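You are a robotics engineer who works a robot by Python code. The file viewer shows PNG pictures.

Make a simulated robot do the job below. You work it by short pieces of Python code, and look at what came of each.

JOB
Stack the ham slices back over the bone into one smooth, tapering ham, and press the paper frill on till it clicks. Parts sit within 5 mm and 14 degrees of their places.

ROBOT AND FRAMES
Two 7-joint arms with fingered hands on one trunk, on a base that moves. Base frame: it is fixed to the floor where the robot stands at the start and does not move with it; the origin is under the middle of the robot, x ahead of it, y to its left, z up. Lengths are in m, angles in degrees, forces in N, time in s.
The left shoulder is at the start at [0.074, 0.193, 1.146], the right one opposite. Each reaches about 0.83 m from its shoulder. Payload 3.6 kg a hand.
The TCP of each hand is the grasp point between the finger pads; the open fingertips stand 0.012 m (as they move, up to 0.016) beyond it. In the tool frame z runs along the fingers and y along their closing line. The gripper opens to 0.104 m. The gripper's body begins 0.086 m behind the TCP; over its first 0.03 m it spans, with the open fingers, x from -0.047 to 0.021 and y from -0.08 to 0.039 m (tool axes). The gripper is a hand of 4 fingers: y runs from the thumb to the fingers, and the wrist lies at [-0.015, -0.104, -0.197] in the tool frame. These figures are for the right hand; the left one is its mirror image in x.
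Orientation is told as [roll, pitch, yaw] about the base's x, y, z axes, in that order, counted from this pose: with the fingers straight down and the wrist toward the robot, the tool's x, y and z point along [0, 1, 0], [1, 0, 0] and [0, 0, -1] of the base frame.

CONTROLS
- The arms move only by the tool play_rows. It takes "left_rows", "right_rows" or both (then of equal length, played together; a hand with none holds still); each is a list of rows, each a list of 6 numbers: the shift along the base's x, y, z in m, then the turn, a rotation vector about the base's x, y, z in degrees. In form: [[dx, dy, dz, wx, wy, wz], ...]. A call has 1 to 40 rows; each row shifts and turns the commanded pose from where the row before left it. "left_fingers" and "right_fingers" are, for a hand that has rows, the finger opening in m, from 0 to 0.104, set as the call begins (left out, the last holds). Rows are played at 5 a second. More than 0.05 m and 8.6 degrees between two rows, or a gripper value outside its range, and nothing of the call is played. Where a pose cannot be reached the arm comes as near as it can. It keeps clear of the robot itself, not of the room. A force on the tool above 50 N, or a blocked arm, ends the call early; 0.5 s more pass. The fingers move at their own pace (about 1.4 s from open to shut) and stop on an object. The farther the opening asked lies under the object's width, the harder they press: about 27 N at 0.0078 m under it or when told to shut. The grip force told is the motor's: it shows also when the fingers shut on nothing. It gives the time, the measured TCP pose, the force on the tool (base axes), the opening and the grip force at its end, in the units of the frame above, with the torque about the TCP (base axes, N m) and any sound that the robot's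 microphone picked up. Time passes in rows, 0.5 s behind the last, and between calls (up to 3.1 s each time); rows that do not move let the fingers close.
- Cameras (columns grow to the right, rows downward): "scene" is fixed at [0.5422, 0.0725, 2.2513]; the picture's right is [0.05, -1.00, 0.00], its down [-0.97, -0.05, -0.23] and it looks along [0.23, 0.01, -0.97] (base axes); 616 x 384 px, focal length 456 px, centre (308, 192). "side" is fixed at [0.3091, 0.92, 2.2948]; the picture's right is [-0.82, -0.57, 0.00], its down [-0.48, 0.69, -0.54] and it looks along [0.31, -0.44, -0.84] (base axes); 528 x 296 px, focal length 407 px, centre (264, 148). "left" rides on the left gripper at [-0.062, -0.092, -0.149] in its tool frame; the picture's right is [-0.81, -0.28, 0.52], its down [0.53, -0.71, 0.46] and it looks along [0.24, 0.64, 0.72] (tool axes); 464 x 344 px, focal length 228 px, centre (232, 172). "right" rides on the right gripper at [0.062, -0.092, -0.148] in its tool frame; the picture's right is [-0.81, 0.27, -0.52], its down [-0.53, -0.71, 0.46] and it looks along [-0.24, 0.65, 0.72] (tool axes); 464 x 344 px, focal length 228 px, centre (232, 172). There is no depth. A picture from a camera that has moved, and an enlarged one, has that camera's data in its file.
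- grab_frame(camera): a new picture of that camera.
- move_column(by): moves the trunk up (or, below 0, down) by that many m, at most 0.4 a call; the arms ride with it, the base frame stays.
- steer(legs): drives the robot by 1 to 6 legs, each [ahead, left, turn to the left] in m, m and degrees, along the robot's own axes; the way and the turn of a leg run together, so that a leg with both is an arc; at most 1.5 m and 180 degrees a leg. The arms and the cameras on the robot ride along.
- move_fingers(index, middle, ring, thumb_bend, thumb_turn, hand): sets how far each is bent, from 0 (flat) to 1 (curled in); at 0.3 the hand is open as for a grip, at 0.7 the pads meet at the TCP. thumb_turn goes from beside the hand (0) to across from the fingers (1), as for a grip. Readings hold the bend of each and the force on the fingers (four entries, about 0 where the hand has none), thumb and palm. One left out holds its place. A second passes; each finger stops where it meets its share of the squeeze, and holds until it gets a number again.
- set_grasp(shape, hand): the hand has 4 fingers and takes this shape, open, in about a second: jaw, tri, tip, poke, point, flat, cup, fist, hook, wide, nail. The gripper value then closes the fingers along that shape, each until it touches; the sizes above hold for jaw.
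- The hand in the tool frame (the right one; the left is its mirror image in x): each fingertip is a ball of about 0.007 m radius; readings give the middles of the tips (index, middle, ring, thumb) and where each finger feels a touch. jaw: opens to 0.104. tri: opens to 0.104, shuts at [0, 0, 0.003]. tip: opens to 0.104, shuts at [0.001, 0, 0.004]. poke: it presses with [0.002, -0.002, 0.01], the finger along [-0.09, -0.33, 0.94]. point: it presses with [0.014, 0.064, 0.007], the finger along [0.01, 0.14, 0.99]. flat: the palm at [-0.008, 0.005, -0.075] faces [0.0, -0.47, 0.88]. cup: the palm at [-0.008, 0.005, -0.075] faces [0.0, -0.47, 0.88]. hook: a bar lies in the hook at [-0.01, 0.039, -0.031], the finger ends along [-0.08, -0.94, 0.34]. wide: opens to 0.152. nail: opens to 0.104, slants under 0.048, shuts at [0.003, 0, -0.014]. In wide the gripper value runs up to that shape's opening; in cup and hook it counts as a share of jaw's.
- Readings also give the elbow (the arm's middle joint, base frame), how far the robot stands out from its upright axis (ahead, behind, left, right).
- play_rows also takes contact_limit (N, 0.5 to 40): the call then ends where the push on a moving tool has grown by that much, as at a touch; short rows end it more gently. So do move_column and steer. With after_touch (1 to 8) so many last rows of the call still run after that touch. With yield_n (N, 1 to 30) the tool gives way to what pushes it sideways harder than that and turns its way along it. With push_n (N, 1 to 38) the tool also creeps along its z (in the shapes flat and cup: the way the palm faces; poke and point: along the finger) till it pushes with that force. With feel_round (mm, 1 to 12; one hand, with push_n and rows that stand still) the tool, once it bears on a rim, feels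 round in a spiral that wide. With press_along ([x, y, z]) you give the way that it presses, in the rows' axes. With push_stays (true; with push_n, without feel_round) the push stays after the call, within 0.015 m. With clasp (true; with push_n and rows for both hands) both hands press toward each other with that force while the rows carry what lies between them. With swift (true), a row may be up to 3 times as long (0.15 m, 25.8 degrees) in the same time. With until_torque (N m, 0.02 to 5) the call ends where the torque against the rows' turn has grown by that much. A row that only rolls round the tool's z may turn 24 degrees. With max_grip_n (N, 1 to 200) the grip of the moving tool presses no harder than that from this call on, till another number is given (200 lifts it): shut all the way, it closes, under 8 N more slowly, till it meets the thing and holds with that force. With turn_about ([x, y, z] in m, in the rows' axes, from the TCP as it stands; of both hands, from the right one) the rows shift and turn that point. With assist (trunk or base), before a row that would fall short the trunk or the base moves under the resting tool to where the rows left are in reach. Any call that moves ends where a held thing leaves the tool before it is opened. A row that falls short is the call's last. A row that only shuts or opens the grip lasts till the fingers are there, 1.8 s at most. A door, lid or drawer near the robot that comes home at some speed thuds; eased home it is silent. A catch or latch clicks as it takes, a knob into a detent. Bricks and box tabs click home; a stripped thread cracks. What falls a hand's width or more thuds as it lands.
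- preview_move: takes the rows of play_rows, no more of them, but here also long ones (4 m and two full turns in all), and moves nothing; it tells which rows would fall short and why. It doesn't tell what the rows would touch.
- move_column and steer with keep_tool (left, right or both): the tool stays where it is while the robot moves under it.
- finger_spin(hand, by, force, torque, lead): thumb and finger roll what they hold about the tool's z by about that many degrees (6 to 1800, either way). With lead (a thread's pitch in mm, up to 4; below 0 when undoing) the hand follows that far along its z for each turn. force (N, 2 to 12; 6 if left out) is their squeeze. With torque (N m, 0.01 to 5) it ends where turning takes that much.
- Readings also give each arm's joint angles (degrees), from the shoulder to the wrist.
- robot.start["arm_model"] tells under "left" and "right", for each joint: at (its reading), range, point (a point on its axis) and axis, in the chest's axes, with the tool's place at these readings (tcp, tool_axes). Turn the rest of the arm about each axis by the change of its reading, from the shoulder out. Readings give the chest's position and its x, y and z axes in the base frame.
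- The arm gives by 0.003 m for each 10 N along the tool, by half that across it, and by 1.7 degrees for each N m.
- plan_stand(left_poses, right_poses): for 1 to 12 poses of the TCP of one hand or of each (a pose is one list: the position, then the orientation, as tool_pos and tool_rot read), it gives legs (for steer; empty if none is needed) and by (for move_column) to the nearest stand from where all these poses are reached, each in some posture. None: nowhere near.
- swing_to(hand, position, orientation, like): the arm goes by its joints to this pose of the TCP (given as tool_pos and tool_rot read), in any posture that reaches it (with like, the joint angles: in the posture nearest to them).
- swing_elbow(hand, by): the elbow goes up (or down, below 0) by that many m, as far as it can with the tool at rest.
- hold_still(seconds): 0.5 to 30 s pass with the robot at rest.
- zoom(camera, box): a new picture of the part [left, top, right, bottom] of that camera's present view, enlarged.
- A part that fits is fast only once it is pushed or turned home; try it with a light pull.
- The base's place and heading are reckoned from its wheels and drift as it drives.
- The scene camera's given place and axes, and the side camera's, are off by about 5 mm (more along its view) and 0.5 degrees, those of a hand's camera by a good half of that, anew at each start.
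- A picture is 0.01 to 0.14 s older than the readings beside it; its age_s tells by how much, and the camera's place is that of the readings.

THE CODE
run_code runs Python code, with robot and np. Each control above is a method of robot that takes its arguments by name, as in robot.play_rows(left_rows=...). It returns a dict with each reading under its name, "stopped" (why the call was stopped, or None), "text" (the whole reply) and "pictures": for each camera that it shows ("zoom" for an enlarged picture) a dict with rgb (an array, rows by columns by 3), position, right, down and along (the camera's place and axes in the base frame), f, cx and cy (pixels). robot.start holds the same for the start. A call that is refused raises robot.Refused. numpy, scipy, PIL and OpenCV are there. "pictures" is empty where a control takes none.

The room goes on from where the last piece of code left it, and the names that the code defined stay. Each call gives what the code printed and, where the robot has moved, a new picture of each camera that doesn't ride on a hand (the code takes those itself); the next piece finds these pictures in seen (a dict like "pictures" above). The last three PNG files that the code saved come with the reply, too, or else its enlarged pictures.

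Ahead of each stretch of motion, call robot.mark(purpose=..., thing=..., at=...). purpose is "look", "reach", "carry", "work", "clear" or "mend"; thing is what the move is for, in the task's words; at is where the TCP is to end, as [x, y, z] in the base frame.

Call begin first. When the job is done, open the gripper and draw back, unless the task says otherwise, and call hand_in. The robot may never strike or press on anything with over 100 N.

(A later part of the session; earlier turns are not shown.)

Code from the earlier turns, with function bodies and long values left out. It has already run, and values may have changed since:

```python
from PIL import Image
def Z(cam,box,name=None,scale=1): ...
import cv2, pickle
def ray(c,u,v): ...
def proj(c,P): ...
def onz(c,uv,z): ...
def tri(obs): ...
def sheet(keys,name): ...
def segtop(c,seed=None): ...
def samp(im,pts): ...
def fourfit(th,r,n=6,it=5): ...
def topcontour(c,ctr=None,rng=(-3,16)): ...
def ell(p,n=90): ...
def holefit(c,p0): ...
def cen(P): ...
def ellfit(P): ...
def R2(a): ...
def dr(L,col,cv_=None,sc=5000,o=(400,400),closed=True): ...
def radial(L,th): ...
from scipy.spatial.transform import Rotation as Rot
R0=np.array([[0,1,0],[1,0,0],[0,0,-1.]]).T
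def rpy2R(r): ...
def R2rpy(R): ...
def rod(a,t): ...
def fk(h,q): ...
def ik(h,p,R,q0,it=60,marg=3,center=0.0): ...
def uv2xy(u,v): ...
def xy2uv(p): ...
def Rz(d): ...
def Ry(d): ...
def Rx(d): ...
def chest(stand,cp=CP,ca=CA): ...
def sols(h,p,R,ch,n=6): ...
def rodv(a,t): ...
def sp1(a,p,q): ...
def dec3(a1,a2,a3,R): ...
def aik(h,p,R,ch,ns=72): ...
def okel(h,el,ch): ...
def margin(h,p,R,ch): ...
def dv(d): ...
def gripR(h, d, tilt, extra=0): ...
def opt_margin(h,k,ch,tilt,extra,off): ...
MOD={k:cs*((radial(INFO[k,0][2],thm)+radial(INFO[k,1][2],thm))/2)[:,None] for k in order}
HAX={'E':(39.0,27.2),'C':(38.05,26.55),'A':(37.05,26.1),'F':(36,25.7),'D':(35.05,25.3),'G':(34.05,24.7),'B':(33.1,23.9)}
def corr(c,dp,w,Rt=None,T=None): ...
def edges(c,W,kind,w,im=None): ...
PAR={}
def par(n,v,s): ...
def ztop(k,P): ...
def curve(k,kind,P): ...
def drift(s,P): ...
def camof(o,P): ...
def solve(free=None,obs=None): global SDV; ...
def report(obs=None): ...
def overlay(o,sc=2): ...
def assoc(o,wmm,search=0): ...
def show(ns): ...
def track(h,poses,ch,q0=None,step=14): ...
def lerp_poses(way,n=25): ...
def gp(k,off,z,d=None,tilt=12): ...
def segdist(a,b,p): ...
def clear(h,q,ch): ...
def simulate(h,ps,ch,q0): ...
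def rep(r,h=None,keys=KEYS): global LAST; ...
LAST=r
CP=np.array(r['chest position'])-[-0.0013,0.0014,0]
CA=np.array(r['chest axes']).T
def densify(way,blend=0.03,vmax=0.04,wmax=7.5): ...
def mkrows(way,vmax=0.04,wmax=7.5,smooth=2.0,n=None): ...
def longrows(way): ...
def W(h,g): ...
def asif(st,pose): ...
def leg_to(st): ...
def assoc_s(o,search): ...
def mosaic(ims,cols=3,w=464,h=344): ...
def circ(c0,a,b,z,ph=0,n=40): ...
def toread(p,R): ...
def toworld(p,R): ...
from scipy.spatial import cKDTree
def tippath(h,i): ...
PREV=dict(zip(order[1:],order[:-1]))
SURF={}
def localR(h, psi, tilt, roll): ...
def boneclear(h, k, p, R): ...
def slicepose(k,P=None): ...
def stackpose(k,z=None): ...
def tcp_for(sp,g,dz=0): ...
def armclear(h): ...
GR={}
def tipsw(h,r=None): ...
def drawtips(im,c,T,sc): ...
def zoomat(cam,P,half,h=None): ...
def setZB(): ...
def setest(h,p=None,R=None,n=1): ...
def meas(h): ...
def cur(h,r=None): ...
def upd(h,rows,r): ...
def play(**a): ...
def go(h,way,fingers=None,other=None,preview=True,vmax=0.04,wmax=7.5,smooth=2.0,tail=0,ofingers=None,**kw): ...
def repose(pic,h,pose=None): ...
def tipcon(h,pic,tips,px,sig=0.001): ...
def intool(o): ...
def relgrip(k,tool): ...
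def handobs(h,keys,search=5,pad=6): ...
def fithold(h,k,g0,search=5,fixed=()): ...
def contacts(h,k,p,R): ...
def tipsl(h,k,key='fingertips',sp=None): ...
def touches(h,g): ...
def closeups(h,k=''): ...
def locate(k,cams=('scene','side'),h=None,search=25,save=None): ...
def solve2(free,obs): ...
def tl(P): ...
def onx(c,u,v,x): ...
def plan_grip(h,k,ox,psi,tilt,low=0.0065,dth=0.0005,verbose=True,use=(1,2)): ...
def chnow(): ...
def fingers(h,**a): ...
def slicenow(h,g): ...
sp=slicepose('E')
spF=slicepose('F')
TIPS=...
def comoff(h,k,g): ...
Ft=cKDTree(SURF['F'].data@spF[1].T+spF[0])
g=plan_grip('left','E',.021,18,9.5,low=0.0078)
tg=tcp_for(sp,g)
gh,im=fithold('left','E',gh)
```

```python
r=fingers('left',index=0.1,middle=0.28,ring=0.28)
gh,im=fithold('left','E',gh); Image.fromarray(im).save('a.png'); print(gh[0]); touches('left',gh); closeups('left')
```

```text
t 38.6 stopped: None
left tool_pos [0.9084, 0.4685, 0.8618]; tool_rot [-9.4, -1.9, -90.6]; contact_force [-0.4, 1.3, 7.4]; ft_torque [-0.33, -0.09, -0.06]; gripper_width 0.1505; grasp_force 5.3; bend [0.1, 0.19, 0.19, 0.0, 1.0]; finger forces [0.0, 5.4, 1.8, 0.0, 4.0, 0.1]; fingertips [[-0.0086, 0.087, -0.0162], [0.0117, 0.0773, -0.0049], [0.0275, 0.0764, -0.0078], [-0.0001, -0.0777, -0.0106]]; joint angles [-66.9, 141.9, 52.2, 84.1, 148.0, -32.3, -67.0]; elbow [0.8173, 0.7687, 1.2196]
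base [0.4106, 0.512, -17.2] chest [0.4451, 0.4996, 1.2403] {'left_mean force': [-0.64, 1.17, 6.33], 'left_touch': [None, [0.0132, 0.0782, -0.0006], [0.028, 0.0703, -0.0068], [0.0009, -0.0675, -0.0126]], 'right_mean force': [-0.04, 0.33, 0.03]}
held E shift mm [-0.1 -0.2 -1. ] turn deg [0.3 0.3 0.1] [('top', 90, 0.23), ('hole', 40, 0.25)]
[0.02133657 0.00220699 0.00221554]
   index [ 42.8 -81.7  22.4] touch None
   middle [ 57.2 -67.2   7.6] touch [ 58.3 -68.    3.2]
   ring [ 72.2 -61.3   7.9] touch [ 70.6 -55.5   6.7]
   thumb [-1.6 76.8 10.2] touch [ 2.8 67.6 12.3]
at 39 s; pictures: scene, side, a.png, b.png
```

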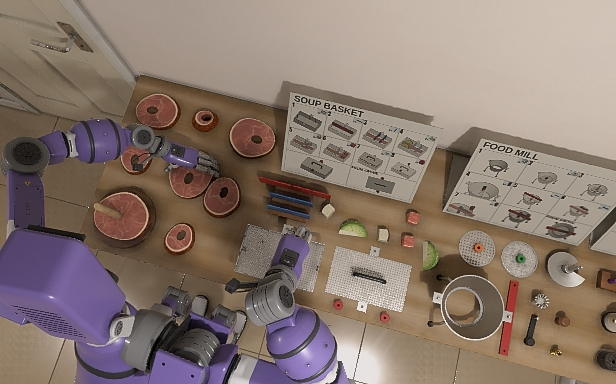

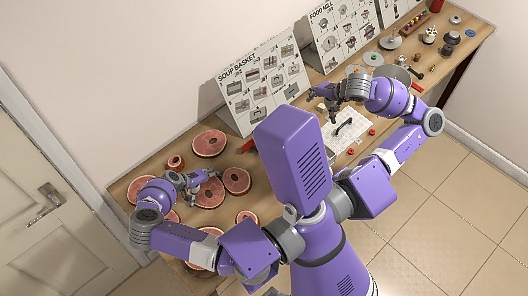

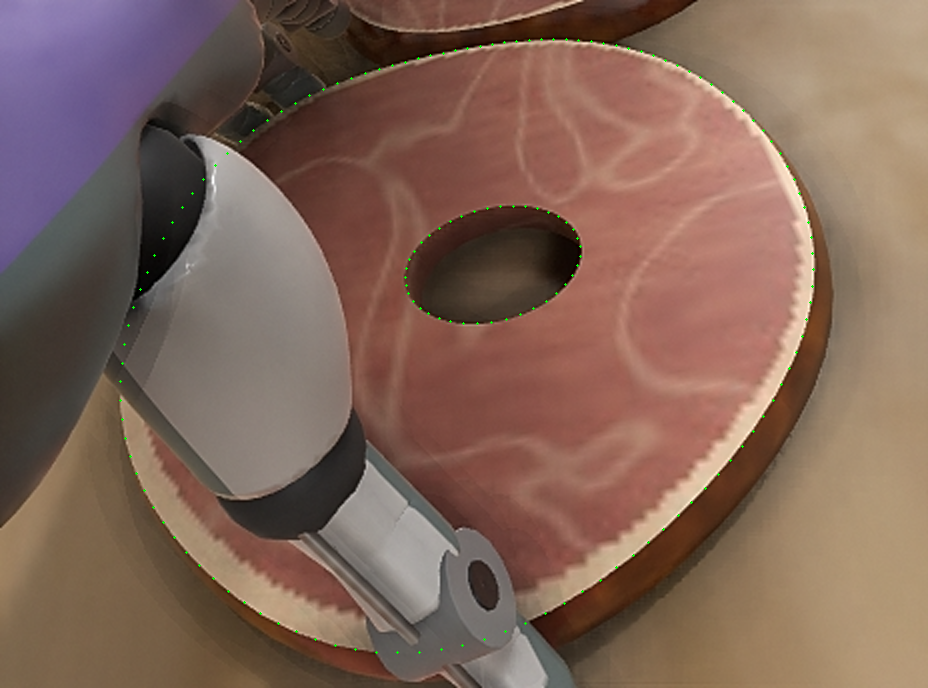

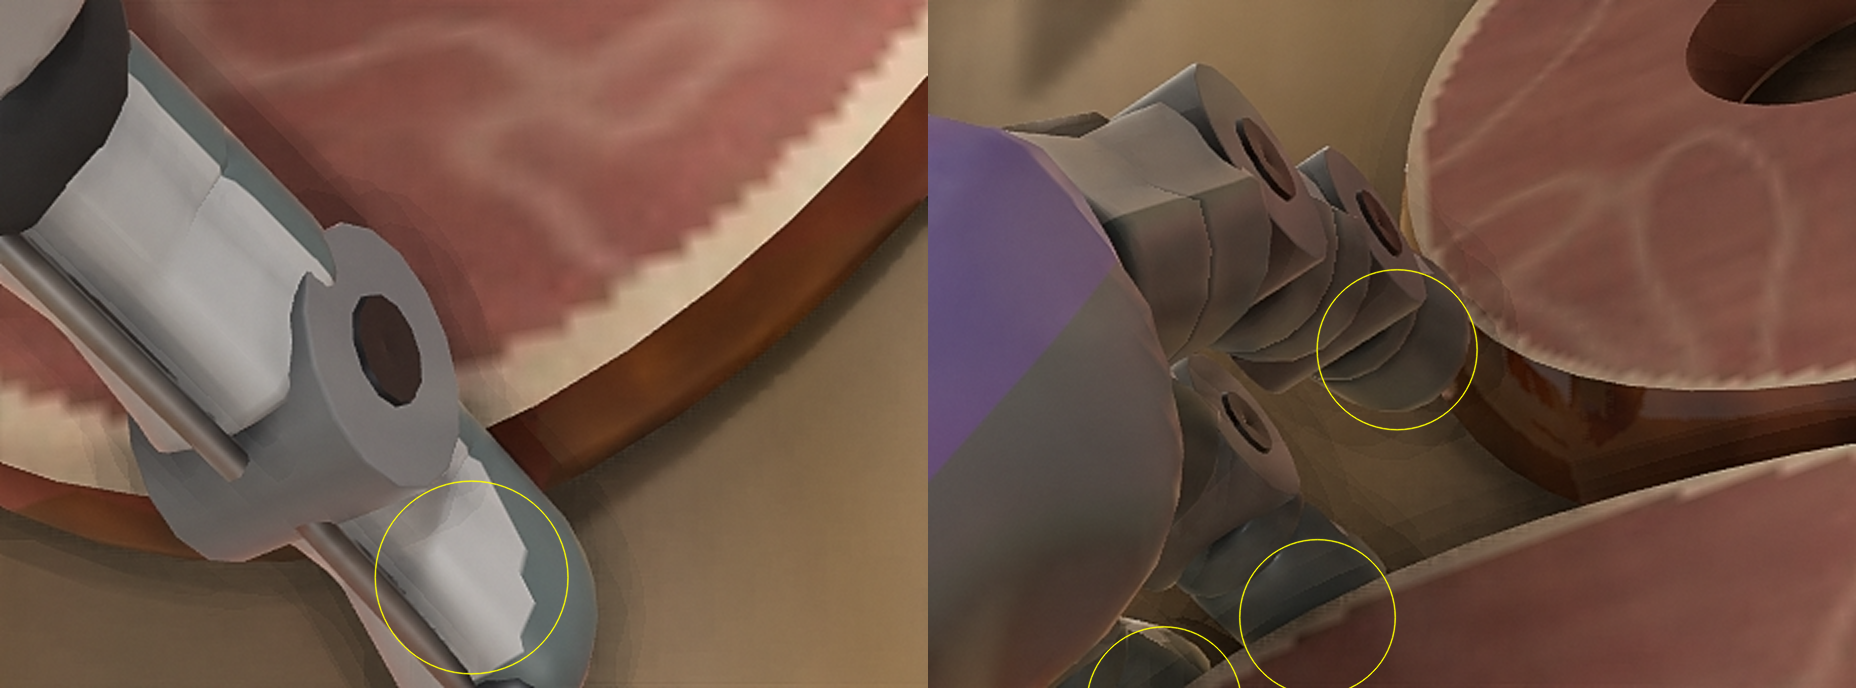

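```python
robot.mark(purpose='carry',thing='largest ham slice',at=tcp_for(stackpose('E'),gh)[0].tolist())
r=play(left_rows=[[0,0,0.001,0,0,0]]*4+[[0,0,0.002,0,0,0]]*2+[[0]*6]*3)
gh2,im=fithold('left','E',gh,search=8); Image.fromarray(im).save('a.png'); print(gh2[0]); touches('left',gh2); closeups('left')
ps,Rs=slicenow('left',gh2); print('origin height',ps[2]-sp[0][2],'normal in slice axes',(Rs.T@[0,0,1]).round(3))
```

```text
t 40.5 stopped: None
left tool_pos [0.909, 0.4681, 0.8655]; tool_rot [-9.6, -1.4, -90.6]; contact_force [0.8, -0.4, 0.3]; ft_torque [-0.02, 0.02, 0.01]; gripper_width 0.1475; grasp_force 2.6; bend [0.1, 0.2, 0.2, 0.0, 1.0]; finger forces [0.1, 2.0, 0.9, 0.1, 2.2, 0.0]; fingertips [[-0.0088, 0.0859, -0.0161], [0.011, 0.0766, -0.0042], [0.0279, 0.0745, -0.0079], [-0.0001, -0.0757, -0.008]]; joint angles [-65.7, 142.1, 51.5, 84.6, 147.6, -32.8, -65.7]; elbow [0.8211, 0.7658, 1.2258]
base [0.4106, 0.512, -17.2] chest [0.4453, 0.4994, 1.2404] {'left_mean force': [0.5, -0.73, 0.53], 'left_touch': [None, [0.0118, 0.071, -0.001], [0.0285, 0.0692, -0.005], [0.0013, -0.0685, -0.0082]], 'right_mean force': [0.15, 0.01, 0.5], "left joints allow a turn about the tool's z of": [10.0, -20.0]}
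held E shift mm [ 0.1 -0.1 -4.9] turn deg [-0.5 -0.4  0.4] [('top', 90, 0.25), ('hole', 40, 0.25)]
[0.02129265 0.00211982 0.00697946]
   index [ 41.9 -81.1  26.1] touch None
   middle [ 55.8 -67.2  10.9] touch [ 54.4 -61.8   7.5]
   ring [ 71.6 -59.8  11.7] touch [ 70.1 -54.8   8.7]
   thumb [-0.9 74.7 13.3] touch [ 2.7 68.3 13.4]
origin height 0.000564165659741267 normal in slice axes [-0.    -0.003  1.   ]
at 41 s; pictures: scene, side, a.png, b.png
```

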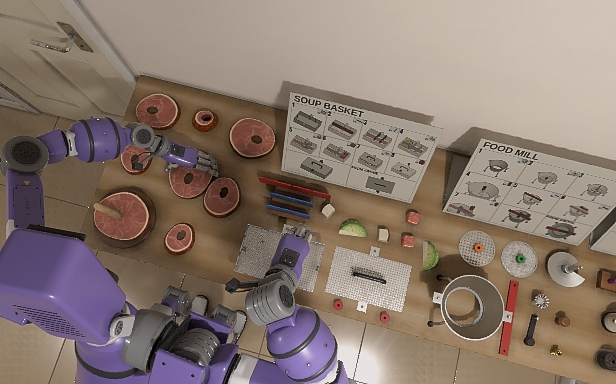

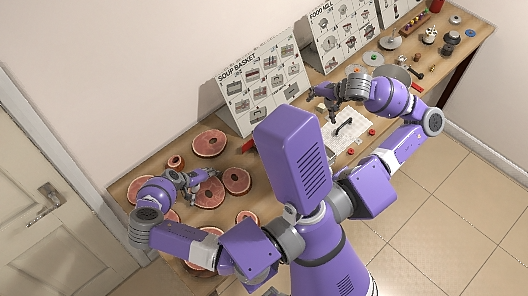

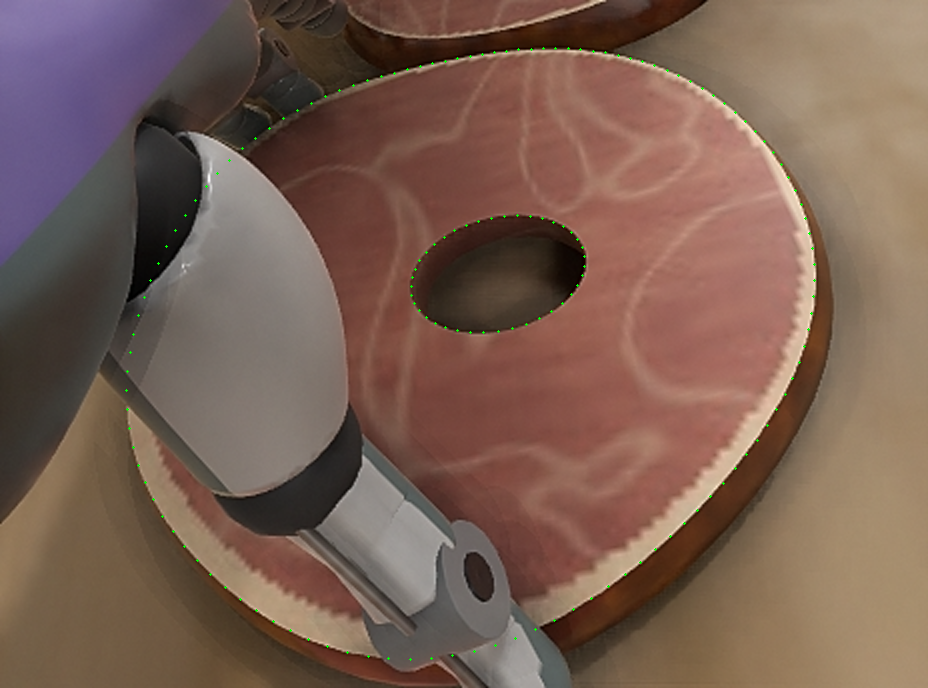

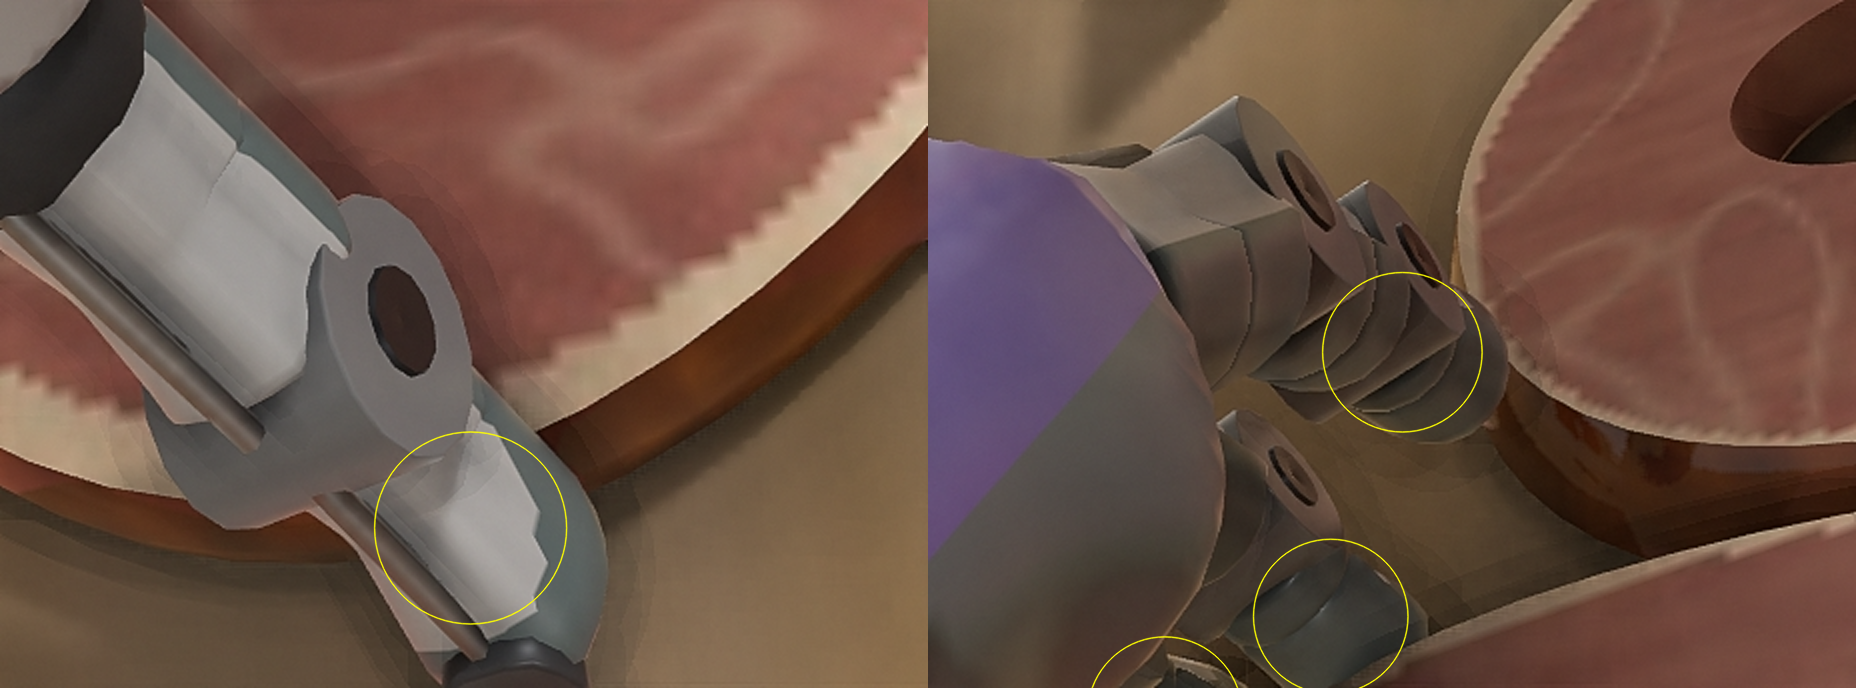

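```python
locate('E',search=5)
ch=chnow()
def Rpinch(yaw): return Rz(yaw)@R0
def Rshelf(head,beta):
    a=np.r_[dv(head),0]; Zz=np.array([0,0,1.]); b=np.radians(beta); z=a*np.cos(b)-Zz*np.sin(b); y=-(Zz*np.cos(b)+a*np.sin(b)); return np.c_[np.cross(y,z),y,z]
def mrow(ms): return ''.join('.' if m<0 else str(min(9,int(m//5))) for m in ms)
print('psi -90..90 in 15 steps; base',LAST['robot x, y, heading'])
for stuv in [None,(-0.19,-0.25,-15),(-0.17,-0.22,-5),(-0.2,-0.2,0)]:
    c_=ch if stuv is None else chest([*uv2xy(*stuv[:2]),stuv[2]-12.7],CP,CA); print(stuv)
    for k in 'ECAFDGB':
        d=np.degrees(PAR[k][2]); print(' ',k,mrow([margin('left',np.r_[PAR[k][:2]-0.03*dv(d+ps),0.865],Rpinch(d+ps),c_) for ps in range(-90,91,15)]),end='')
    print('\n  handover A',[mrow([margin('left',np.r_[uv2xy(u,v),1.0],Rpinch(-102+ps),c_) for ps in range(-90,91,15)]) for u,v in [(0.2,-0.2),(0.25,-0.25)]])
    for beta in (10,40):
        print('  B beta',beta,'approach heading 0..180:',[mrow([margin('right',np.r_[PAR['O'][:2]+0.018*dv(-102)-0.035*dv(hd-12),z],Rshelf(hd-12,beta),c_) for hd in range(0,181,15)]) for z in (0.93,1.06)])
```

```text
scene [('Et', 68, 0.15), ('Eh', 40, 0.14)]
side [('Et', 78, 0.24), ('Eh', 40, 0.24)]
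E [0.8861 0.4681] -19.3
psi -90..90 in 15 steps; base [0.4106, 0.512, -17.2]
None
  E 9875444454444  C 5............  A ........59999  F ........46899  D 9986543345444  G 2344556677654  B 976..........
  handover A ['5567654210...', '4567976532211']
  B beta 10 approach heading 0..180: ['...3335775...', '....113575...']
  B beta 40 approach heading 0..180: ['.....4444....', '......444....']
(-0.19, -0.25, -15)
  E 9754333444444  C 54...........  A ......2799999  F ........47999  D 9754322234444  G 2344567787643  B 8761.........
  handover A ['566543210....', '5678765321111']
  B beta 10 approach heading 0..180: ['..22234775...', '...0013575...']
  B beta 40 approach heading 0..180: ['....445544...', '....345544...']
(-0.17, -0.22, -5)
  E 986554555430.  C .............  A ......2799999  F ..........578  D 9754333344444  G ......4678754  B 64...........
  handover A ['6776543210..0', '5679876433223']
  B beta 10 approach heading 0..180: ['..1000246974.', '......025775.']
  B beta 40 approach heading 0..180: ['..21122356654', '...1112346654']
(-0.2, -0.2, 0)
  E 9998777641...  C .............  A .......069999  F ............5  D 9976545555444  G ........56786  B .............
  handover A ['5679875432222', '2467898765555']
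  B beta 10 approach heading 0..180: ['..0..0247986.', '......0258763']
  B beta 40 approach heading 0..180: ['0211112356876', '.210012346776']
at 41 s; pictures: 253_zoom.png, 255_zoom.png
```

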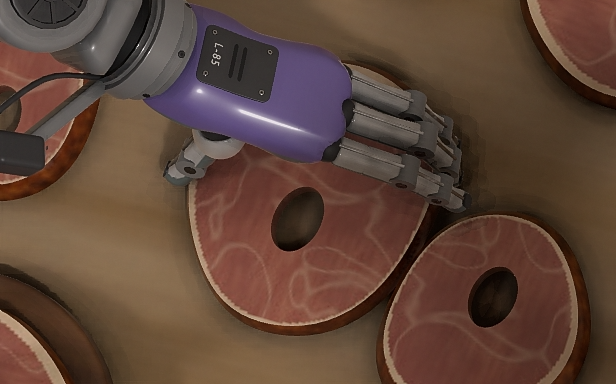

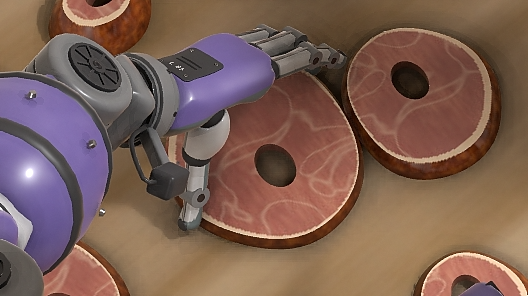

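```python
sp=slicepose('E'); dE=np.degrees(PAR['E'][2])
pin=toread(np.r_[PAR['E'][:2]-0.042*dv(dE),0.866],Rpinch(dE))
robot.mark(purpose='mend',thing='largest ham slice',at=pin[0].tolist())
p,R=cur('left')
for via in ([],[(np.array([0.88,0.72,1.10]),Rpinch(-40))],[(np.array([0.85,0.77,1.15]),Rpinch(-20))]):
    print(robot.preview_move(left_rows=longrows([(p,R),(p+[0,0,0.06],R)]+via+[(pin[0]+[0,0,0.07],pin[1]),pin]))['text'].split('\n')[0])
for nm,pose in [('pinch',pin),('hover',(pin[0]+[0,0,0.07],pin[1])),('handover',(np.r_[uv2xy(.22,-.2),1.0],Rpinch(-102)))]:
    Q,el,mg=aik('left',*pose,ch,36); print(nm)
    for q,e,m in zip(Q,el,mg):
        if e[2]>1.0 and q[4]>-20 and q[5]<0: print('  ',q.round(),e.round(2),round(m))
```

```text
left hand would fall short: row 2 (row 2: joint 2 at its end (1 is at the shoulder); short by 0.042 m and 47.0 degrees; another posture of the arm reaches the last pose; with assist the robot looks for a place from which the rows are in reach)
every row is in reach
left hand would fall short: row 3 (row 3: joint 4 at its end (1 is at the shoulder); short by 0.21 m and 1.0 degrees; another posture of the arm reaches the last pose; with assist the robot looks for a place from which the rows are in reach)
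pinch
   [ 47.  39. -53. 127.  13. -87.  59.] [0.69 0.81 1.01] 17
   [ 57.  44. -64. 127.  16. -84.  68.] [0.72 0.82 1.04] 17
   [ 69.  47. -78. 127.  19. -82.  77.] [0.75 0.82 1.08] 17
   [ 81.  47. -92. 127.  21. -78.  86.] [0.77 0.82 1.11] 17
   [  94.   46. -106.  127.   23.  -75.   95.] [0.79 0.81 1.15] 17
   [ 105.   43. -119.  127.   24.  -71.  104.] [0.81 0.79 1.19] 17
   [ 114.   38. -130.  127.   25.  -67.  113.] [0.82 0.77 1.22] 17
   [ 121.   32. -140.  127.   25.  -63.  122.] [0.83 0.74 1.26] 7
   [ 127.   25. -147.  127.   25.  -59.  131.] [0.83 0.71 1.29] 0
   [-66. 142.  50. 127.  25. -67. 113.] [0.82 0.77 1.22] 0
hover
   [ 57.  40. -51. 133.  23. -97.  61.] [0.73 0.81 1.04] 11
   [ 67.  45. -63. 133.  27. -93.  70.] [0.75 0.82 1.07] 11
   [ 79.  48. -76. 133.  30. -89.  78.] [0.77 0.82 1.11] 11
   [ 92.  49. -91. 133.  33. -84.  86.] [0.79 0.82 1.16] 11
   [ 105.   48. -105.  133.   35.  -79.   94.] [0.8  0.81 1.2 ] 11
   [ 117.   44. -119.  133.   36.  -73.  102.] [0.81 0.8  1.24] 11
   [ 127.   39. -130.  133.   37.  -67.  110.] [0.81 0.78 1.28] 11
   [ 135.   33. -139.  133.   36.  -62.  118.] [0.81 0.75 1.32] 8
   [ 141.   26. -147.  133.   35.  -56.  127.] [0.81 0.72 1.35] 0
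   [  49.   34.  -42.  133.   18. -101.   52.] [0.7  0.79 1.  ] 11
   [-63. 136.  61. 133.  36. -73. 102.] [0.81 0.8  1.24] 3
   [-53. 141.  50. 133.  37. -67. 110.] [0.81 0.78 1.28] 6
   [-45. 147.  41. 133.  36. -62. 118.] [0.81 0.75 1.32] 0
handover
   [ 55.  47. -23. 119.  88. -91. -36.] [0.72 0.85 1.06] 24
   [ 61.  55. -33. 119.  93. -82. -36.] [0.73 0.87 1.1 ] 25
   [ 71.  61. -47. 119.  98. -73. -37.] [0.73 0.89 1.14] 25
   [ 86.  66. -67. 119. 103. -65. -38.] [0.74 0.9  1.18] 25
   [107.  67. -91. 119. 109. -56. -41.] [0.74 0.9  1.22] 25
   [ 127.   65. -115.  119.  116.  -48.  -46.] [0.75 0.89 1.26] 25
   [ 142.   61. -134.  119.  126.  -40.  -52.] [0.75 0.88 1.3 ] 13
   [  49.   31.   -8.  119.   79. -109.  -38.] [0.71 0.79 1.01] 6
   [  51.   39.  -15.  119.   84. -100.  -36.] [0.71 0.82 1.03] 15
   [-53. 115.  65. 119. 116. -48. -46.] [0.75 0.89 1.26] 13
   [-38. 119.  46. 119. 126. -40. -52.] [0.75 0.88 1.3 ] 25
   [-28. 126.  32. 119. 138. -34. -62.] [0.75 0.86 1.34] 21
   [-22. 133.  22. 119. 155. -29. -76.] [0.75 0.84 1.37] 9
at 41 s; pictures: scene, side
```

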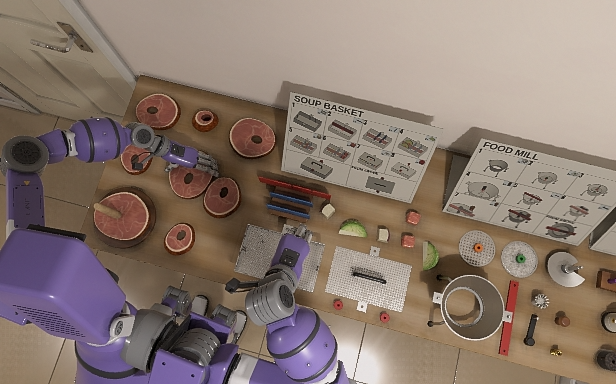

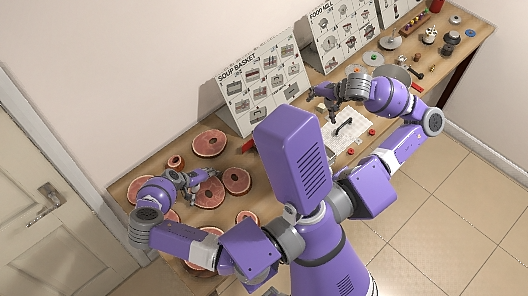

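```python
p,R=cur('left')
r=go('left',[(p+[0,0,0.05],R),(np.array([0.89,0.66,1.11]),Rpinch(-70))],fingers=0.145,vmax=0.035)
ch=chnow()
for pos,yaw in [([0.89,0.66,1.11],-70),([0.87,0.60,1.11],-45),([0.86,0.55,1.11],-40)]:
    Q,el,mg=aik('left',np.array(pos),Rpinch(yaw),ch,36); print(pos,yaw)
    for q,e,m in zip(Q,el,mg):
        if e[2]>1.05 and q[4]>-20 and q[5]<0: print('  ',q.round(),e.round(2),round(m))
```

```text
t 43.4 stopped: None
left tool_pos [0.8895, 0.6594, 1.1101]; tool_rot [-0.1, 0.0, -69.8]; contact_force [-0.1, -0.1, 0.1]; ft_torque [0.02, -0.01, -0.03]; gripper_width 0.1459; grasp_force 0.1; bend [0.17, 0.18, 0.15, 0.0, 1.0]; finger forces [0.0, 0.0, 0.0, 0.0, 0.0, 0.0]; fingertips [[-0.0062, 0.0787, -0.0121], [0.0113, 0.0796, -0.0104], [0.0276, 0.08, -0.0139], [0.0, -0.0797, -0.0117]]; joint angles [6.6, 100.3, 23.7, 116.3, 118.2, -58.7, -26.8]; elbow [0.6502, 0.9543, 1.2893]
base [0.4106, 0.512, -17.2] chest [0.4468, 0.4989, 1.2352] {"left joints allow a turn about the tool's z of": [160.0, -180.0]}
12 rows; reading off target mm [-0.5 -0.6  0.1] deg [-0.03  0.09  0.2 ] arm-bone 0.236
[0.89, 0.66, 1.11] -70
   [ 55.  62.  -1. 116.  94. -96. -16.] [0.7  0.91 1.12] 19
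   [ 57.  70.  -8. 116.  99. -87. -17.] [0.69 0.93 1.15] 28
   [ 64.  78. -21. 116. 104. -78. -19.] [0.68 0.95 1.19] 28
   [102.  85. -64. 116. 109. -70. -21.] [0.67 0.96 1.23] 28
   [  57.   46.    9.  116.   84. -113.  -16.] [0.73 0.85 1.07] 2
   [  56.   54.    5.  116.   89. -105.  -16.] [0.72 0.88 1.09] 10
   [ -3.  98.  36. 116. 116. -62. -25.] [0.66 0.96 1.27] 28
   [ 14. 105.  13. 116. 123. -54. -30.] [0.65 0.95 1.31] 28
   [ 18. 113.   4. 116. 132. -47. -37.] [0.64 0.94 1.35] 28
   [ 18. 122.  -2. 116. 144. -41. -46.] [0.64 0.92 1.39] 20
   [ 17. 130.  -7. 116. 158. -37. -58.] [0.64 0.89 1.42] 6
[0.87, 0.6, 1.11] -45
   [ 66.  64. -17. 132.  78. -91.  25.] [0.72 0.91 1.14] 12
   [ 76.  72. -31. 132.  81. -82.  26.] [0.71 0.93 1.18] 12
   [100.  78. -59. 132.  85. -73.  27.] [0.7  0.94 1.22] 12
   [ 146.   79. -109.  132.   88.  -63.   28.] [0.68 0.94 1.27] 12
   [  61.   46.   -3.  132.   71. -109.   19.] [0.74 0.85 1.08] 6
   [  62.   55.   -9.  132.   75. -100.   22.] [0.73 0.88 1.11] 12
   [-34. 101.  71. 132.  88. -63.  28.] [0.68 0.94 1.27] 12
   [ -3. 106.  36. 132.  91. -54.  28.] [0.67 0.94 1.31] 12
   [  9. 114.  20. 132.  95. -44.  28.] [0.66 0.93 1.35] 12
   [ 14. 122.  11. 132.  99. -35.  26.] [0.65 0.91 1.39] 12
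   [ 16. 131.   5. 132. 106. -26.  22.] [0.64 0.89 1.43] 12
   [ 17. 140.  -0. 132. 119. -17.  12.] [0.63 0.85 1.46] 7
[0.86, 0.55, 1.11] -40
   [ 84.  60. -39. 135.  73. -91.  41.] [0.75 0.88 1.17] 9
   [ 99.  66. -57. 135.  76. -82.  44.] [0.74 0.9  1.21] 9
   [121.  69. -82. 135.  78. -73.  46.] [0.73 0.91 1.25] 9
   [ 146.   69. -109.  135.   81.  -64.   48.] [0.72 0.91 1.3 ] 9
   [ 165.   64. -132.  135.   83.  -54.   50.] [0.71 0.9  1.34] 5
   [  70.   44.  -19.  135.   65. -109.   34.] [0.76 0.82 1.1 ] 6
   [  76.   53.  -27.  135.   69. -100.   38.] [0.76 0.85 1.13] 9
   [-59. 111.  98. 135.  78. -73.  46.] [0.73 0.91 1.25] 7
   [-34. 111.  71. 135.  81. -64.  48.] [0.72 0.91 1.3 ] 9
   [-15. 116.  48. 135.  83. -54.  50.] [0.71 0.9  1.34] 9
   [ -3. 123.  34. 135.  85. -45.  51.] [0.69 0.89 1.38] 9
   [  4. 131.  23. 135.  87. -35.  52.] [0.68 0.87 1.42] 9
   [  8. 139.  16. 135.  90. -26.  52.] [0.66 0.84 1.45] 8
at 43 s; pictures: scene, side
```

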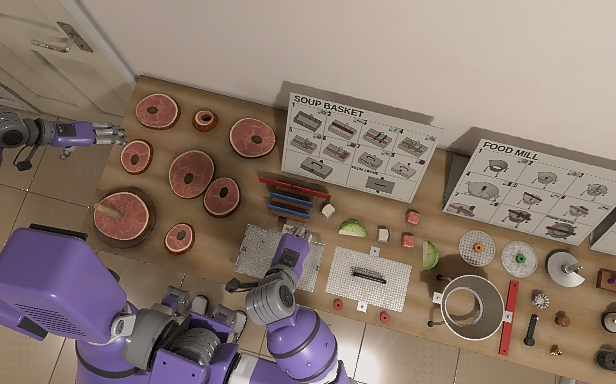

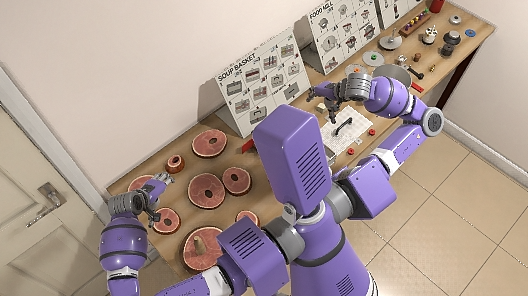

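```python
r=robot.set_grasp(shape='tip',hand='left'); rep(r,'left')
p,R=toworld(*cur('left'))
o1=zoomat('scene',p+[0,0,0.05],0.09); o2=zoomat('side',p+[0,0,0.05],0.09); T=tipsw('left')
Image.fromarray(np.hstack([cv2.resize(drawtips(overlay(o),camof(o,PAR),T,2),(924,576)) for o in(o1,o2)])).save('a.png')
Image.fromarray(robot.grab_frame(camera='left')['pictures']['left']['rgb']).resize((928,688),Image.LANCZOS).save('b.png')
```

```text
t 44.3 stopped: None
left tool_pos [0.8897, 0.6593, 1.1103]; tool_rot [0.0, 0.0, -69.8]; contact_force [-0.2, 0.3, -0.3]; ft_torque [0.01, -0.04, 0.02]; gripper_width 0.0924; grasp_force 0.1; bend [0.3, 0.9, 0.92, 0.35, 0.97]; finger forces [0.1, 0.1, 0.1, 0.1, 0.0, 0.2]; fingertips [[0.0001, 0.0587, 0.0022], [0.0089, -0.0026, -0.0425], [0.0251, -0.0059, -0.0497], [0.0, -0.0597, 0.0006]]; joint angles [6.5, 100.5, 23.7, 116.2, 118.3, -58.6, -26.9]; elbow [0.6553, 0.9577, 1.2896]
base [0.4106, 0.512, -17.2] chest [0.4468, 0.499, 1.2352] {}
at 45 s; pictures: scene, side, a.png, b.png
```

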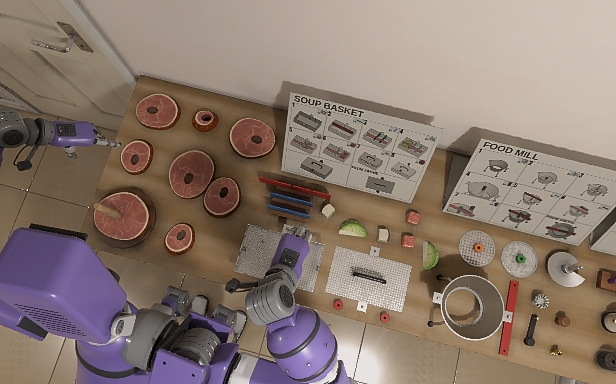

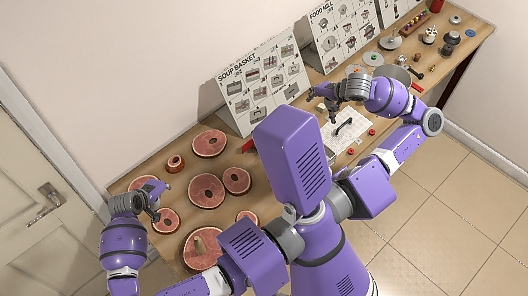

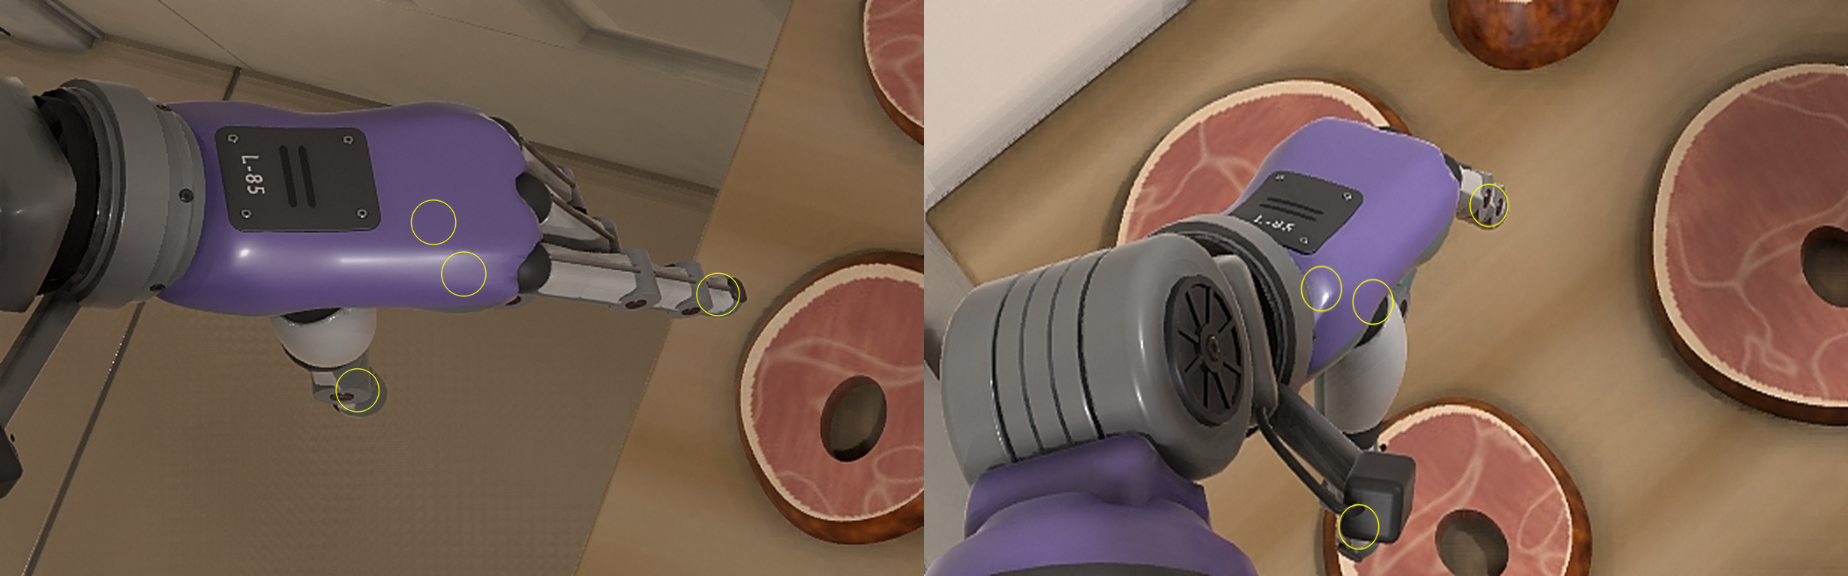

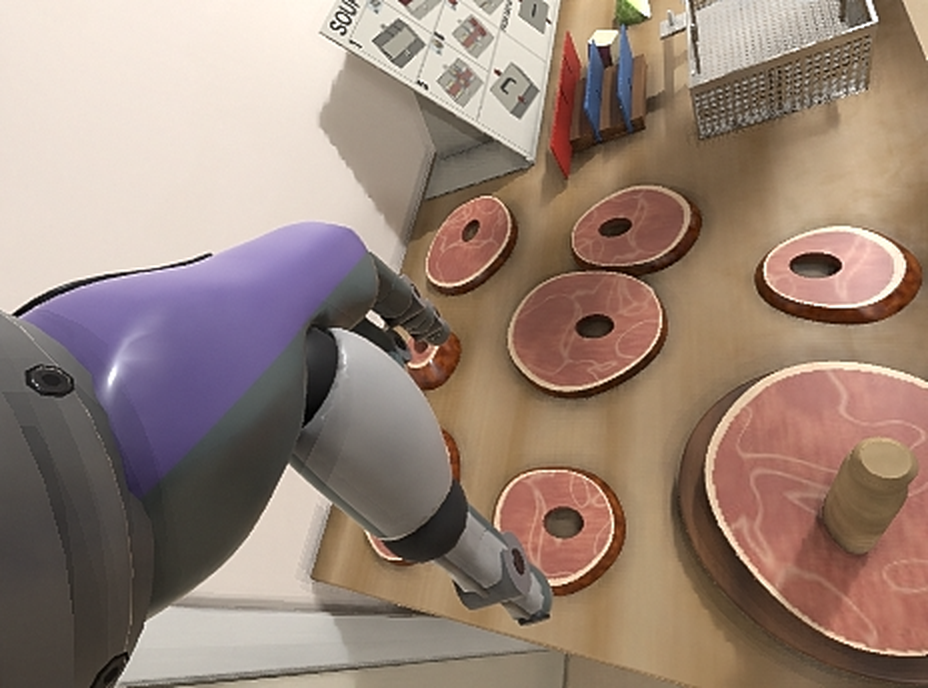

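```python
ch=chnow(); q0=np.array(LAST['left_joint angles'])
hov=(np.r_[pin[0][:2],1.0],pin[1])
Q,el,mg=aik('left',*hov,ch,72)
for q,e,m in zip(Q,el,mg):
    if 1.15<e[2]<1.32 and q[4]>-20 and q[5]<0 and q[1]<90:
        path=[q0+(q-q0)*t for t in np.linspace(0,1,11)]; Ps=np.array([ch[0]+ch[1]@fk('left',x)[0] for x in path])
        print(q.round(),e.round(2),round(m),'arm-bone',round(min(clear('left',x,ch)[0] for x in path),3),'tool',Ps[[2,4,6,8]].round(2).tolist())
```

```text
[ 95.  49. -79. 137.  44. -92.  82.] [0.79 0.82 1.17] 7 arm-bone 0.081 tool [[0.87, 0.68, 1.05], [0.85, 0.66, 1.0], [0.84, 0.6, 0.98], [0.84, 0.54, 0.98]]
[102.  50. -86. 137.  46. -89.  85.] [0.8  0.82 1.19] 7 arm-bone 0.087 tool [[0.87, 0.68, 1.05], [0.85, 0.65, 1.01], [0.84, 0.59, 0.98], [0.84, 0.53, 0.98]]
[109.  50. -93. 137.  47. -86.  88.] [0.8  0.82 1.21] 7 arm-bone 0.092 tool [[0.87, 0.68, 1.05], [0.85, 0.65, 1.01], [0.84, 0.58, 0.99], [0.84, 0.53, 0.98]]
[ 116.   49. -101.  137.   48.  -82.   92.] [0.8  0.82 1.24] 7 arm-bone 0.097 tool [[0.87, 0.68, 1.05], [0.85, 0.64, 1.01], [0.84, 0.57, 0.99], [0.83, 0.51, 0.99]]
[ 122.   48. -108.  137.   49.  -78.   95.] [0.8  0.81 1.26] 7 arm-bone 0.099 tool [[0.87, 0.67, 1.05], [0.85, 0.63, 1.01], [0.84, 0.56, 0.99], [0.83, 0.5, 0.99]]
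[ 128.   46. -115.  137.   50.  -75.   98.] [0.8  0.81 1.28] 7 arm-bone 0.101 tool [[0.87, 0.67, 1.05], [0.85, 0.62, 1.01], [0.83, 0.54, 1.0], [0.83, 0.49, 0.99]]
[ 134.   44. -121.  137.   50.  -71.  101.] [0.8 0.8 1.3] 7 arm-bone 0.102 tool [[0.87, 0.67, 1.05], [0.85, 0.6, 1.01], [0.83, 0.53, 1.0], [0.82, 0.48, 0.99]]
at 45 s; pictures: none, as the robot has not moved
```

```python
def swing(h,pose,like):
    r=robot.swing_to(hand=h,position=[float(x) for x in pose[0]],orientation=[float(x) for x in R2rpy(pose[1])],like=[float(x) for x in like]); rep(r,h); setest(h,*pose,n=3); upd(h,[],r); print('arm-bone',round(armclear(h),3)); return r
r=swing('left',(np.array([0.865,0.56,1.09]),Rpinch(-42)),[112,66,-72,134,75,-76,45])
```

```text
t 50.9 stopped: None
left tool_pos [0.8659, 0.559, 1.091]; tool_rot [0.1, 0.0, -41.8]; contact_force [-0.6, 0.1, 0.0]; ft_torque [0.01, -0.01, 0.0]; gripper_width 0.092; grasp_force 0.1; bend [0.3, 0.93, 0.95, 0.35, 0.97]; finger forces [0.0, 0.1, 0.0, 0.0, 0.0, 0.0]; fingertips [[-0.0001, 0.0589, 0.0023], [0.0094, -0.0039, -0.0464], [0.0254, -0.0067, -0.0551], [-0.0009, -0.0593, 0.0011]]; joint angles [103.8, 71.1, -68.4, 134.7, 74.5, -72.9, 40.4]; elbow [0.726, 0.9139, 1.2248]
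base [0.4106, 0.512, -17.2] chest [0.4452, 0.4987, 1.2392] {}
arm-bone 0.179
at 51 s; pictures: scene, side
```

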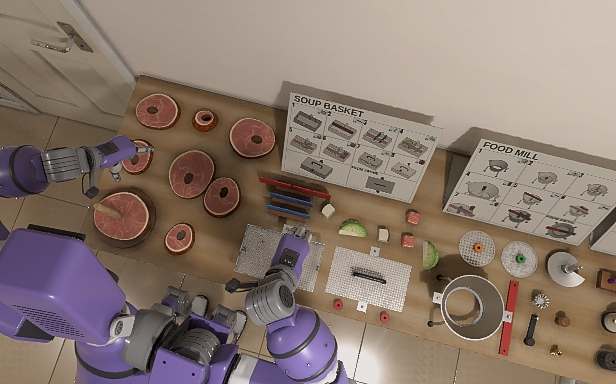

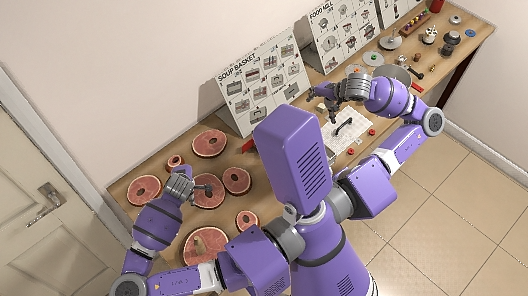

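```python
def pinchgeo(k,psi,z=0.0145):
    """left hand, index in the hole, thumb on the rim; psi: pinch direction in the slice frame"""
    u=dv(psi); a,b=np.array(HAX[k])/2000; 
    ts=np.linspace(0,2*np.pi,361); E=np.c_[a*np.cos(ts),b*np.sin(ts)]; w=E[np.argmin(E@u)]     # wall point whose normal is the pinch line
    s=np.linspace(0,0.11,441); Pp=w-s[:,None]*u; th_=np.arctan2(Pp[:,1],Pp[:,0]); rm=(radial(MOD[k],th_)+radial(MOD[PREV[k]],th_))/2*1.004
    wd=s[np.argmax(np.hypot(*Pp.T)>rm)]
    return (np.r_[w-u*wd/2,z],Rz(psi)@R0),wd
g,wd=pinchgeo('E',0); print(g[0],wd); sp=slicepose('E')
tg=tcp_for(sp,g,0.035)
r=go('left',[(tg[0]+[0,0,0.06],tg[1]),tg],fingers=0.058,vmax=0.035)
gh,im=fithold('left','E',relgrip('E',toworld(*cur('left')))); Image.fromarray(im).save('a.png'); print(gh[0]-g[0]); touches('left',gh)
Image.fromarray(robot.grab_frame(camera='left')['pictures']['left']['rgb']).resize((928,688),Image.LANCZOS).save('b.png')
```

```text
[-0.04175  0.       0.0145 ] 0.0445
t 55.2 stopped: None
left tool_pos [0.8475, 0.4888, 0.9086]; tool_rot [0.0, 0.2, -18.8]; contact_force [0.0, 0.0, -0.8]; ft_torque [-0.01, -0.02, -0.02]; gripper_width 0.0584; grasp_force 0.1; bend [0.47, 0.93, 0.95, 0.48, 1.0]; finger forces [0.0, 0.0, 0.0, 0.0, 0.0, 0.0]; fingertips [[-0.0001, 0.0361, 0.0041], [0.0094, -0.0039, -0.0464], [0.0254, -0.0067, -0.0551], [0.0004, -0.0369, 0.0031]]; joint angles [83.8, 48.6, -87.0, 130.9, 27.7, -83.2, 83.3]; elbow [0.7749, 0.8232, 1.1263]
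base [0.4106, 0.512, -17.2] chest [0.4452, 0.4987, 1.2394] {"left joints allow a turn about the tool's z of": [240.0, -90.0]}
8 rows; reading off target mm [-1.   1.5  0.2] deg [0.06 0.19 0.  ] arm-bone 0.018
held E shift mm [ 1.6  0.1 -0. ] turn deg [-0.  -0.4 -0.1] [('top', 66, 0.24), ('hole', 35, 0.23)]
[-0.00154942 -0.00000716  0.03531128]
   index [-7.2 -0.  45.5] touch None
   middle [-46.9   9.4  96.2] touch None
   ring [-49.7  25.3 105. ] touch None
   thumb [-80.2   0.3  47. ] touch None
at 55 s; pictures: scene, side, a.png, b.png
```

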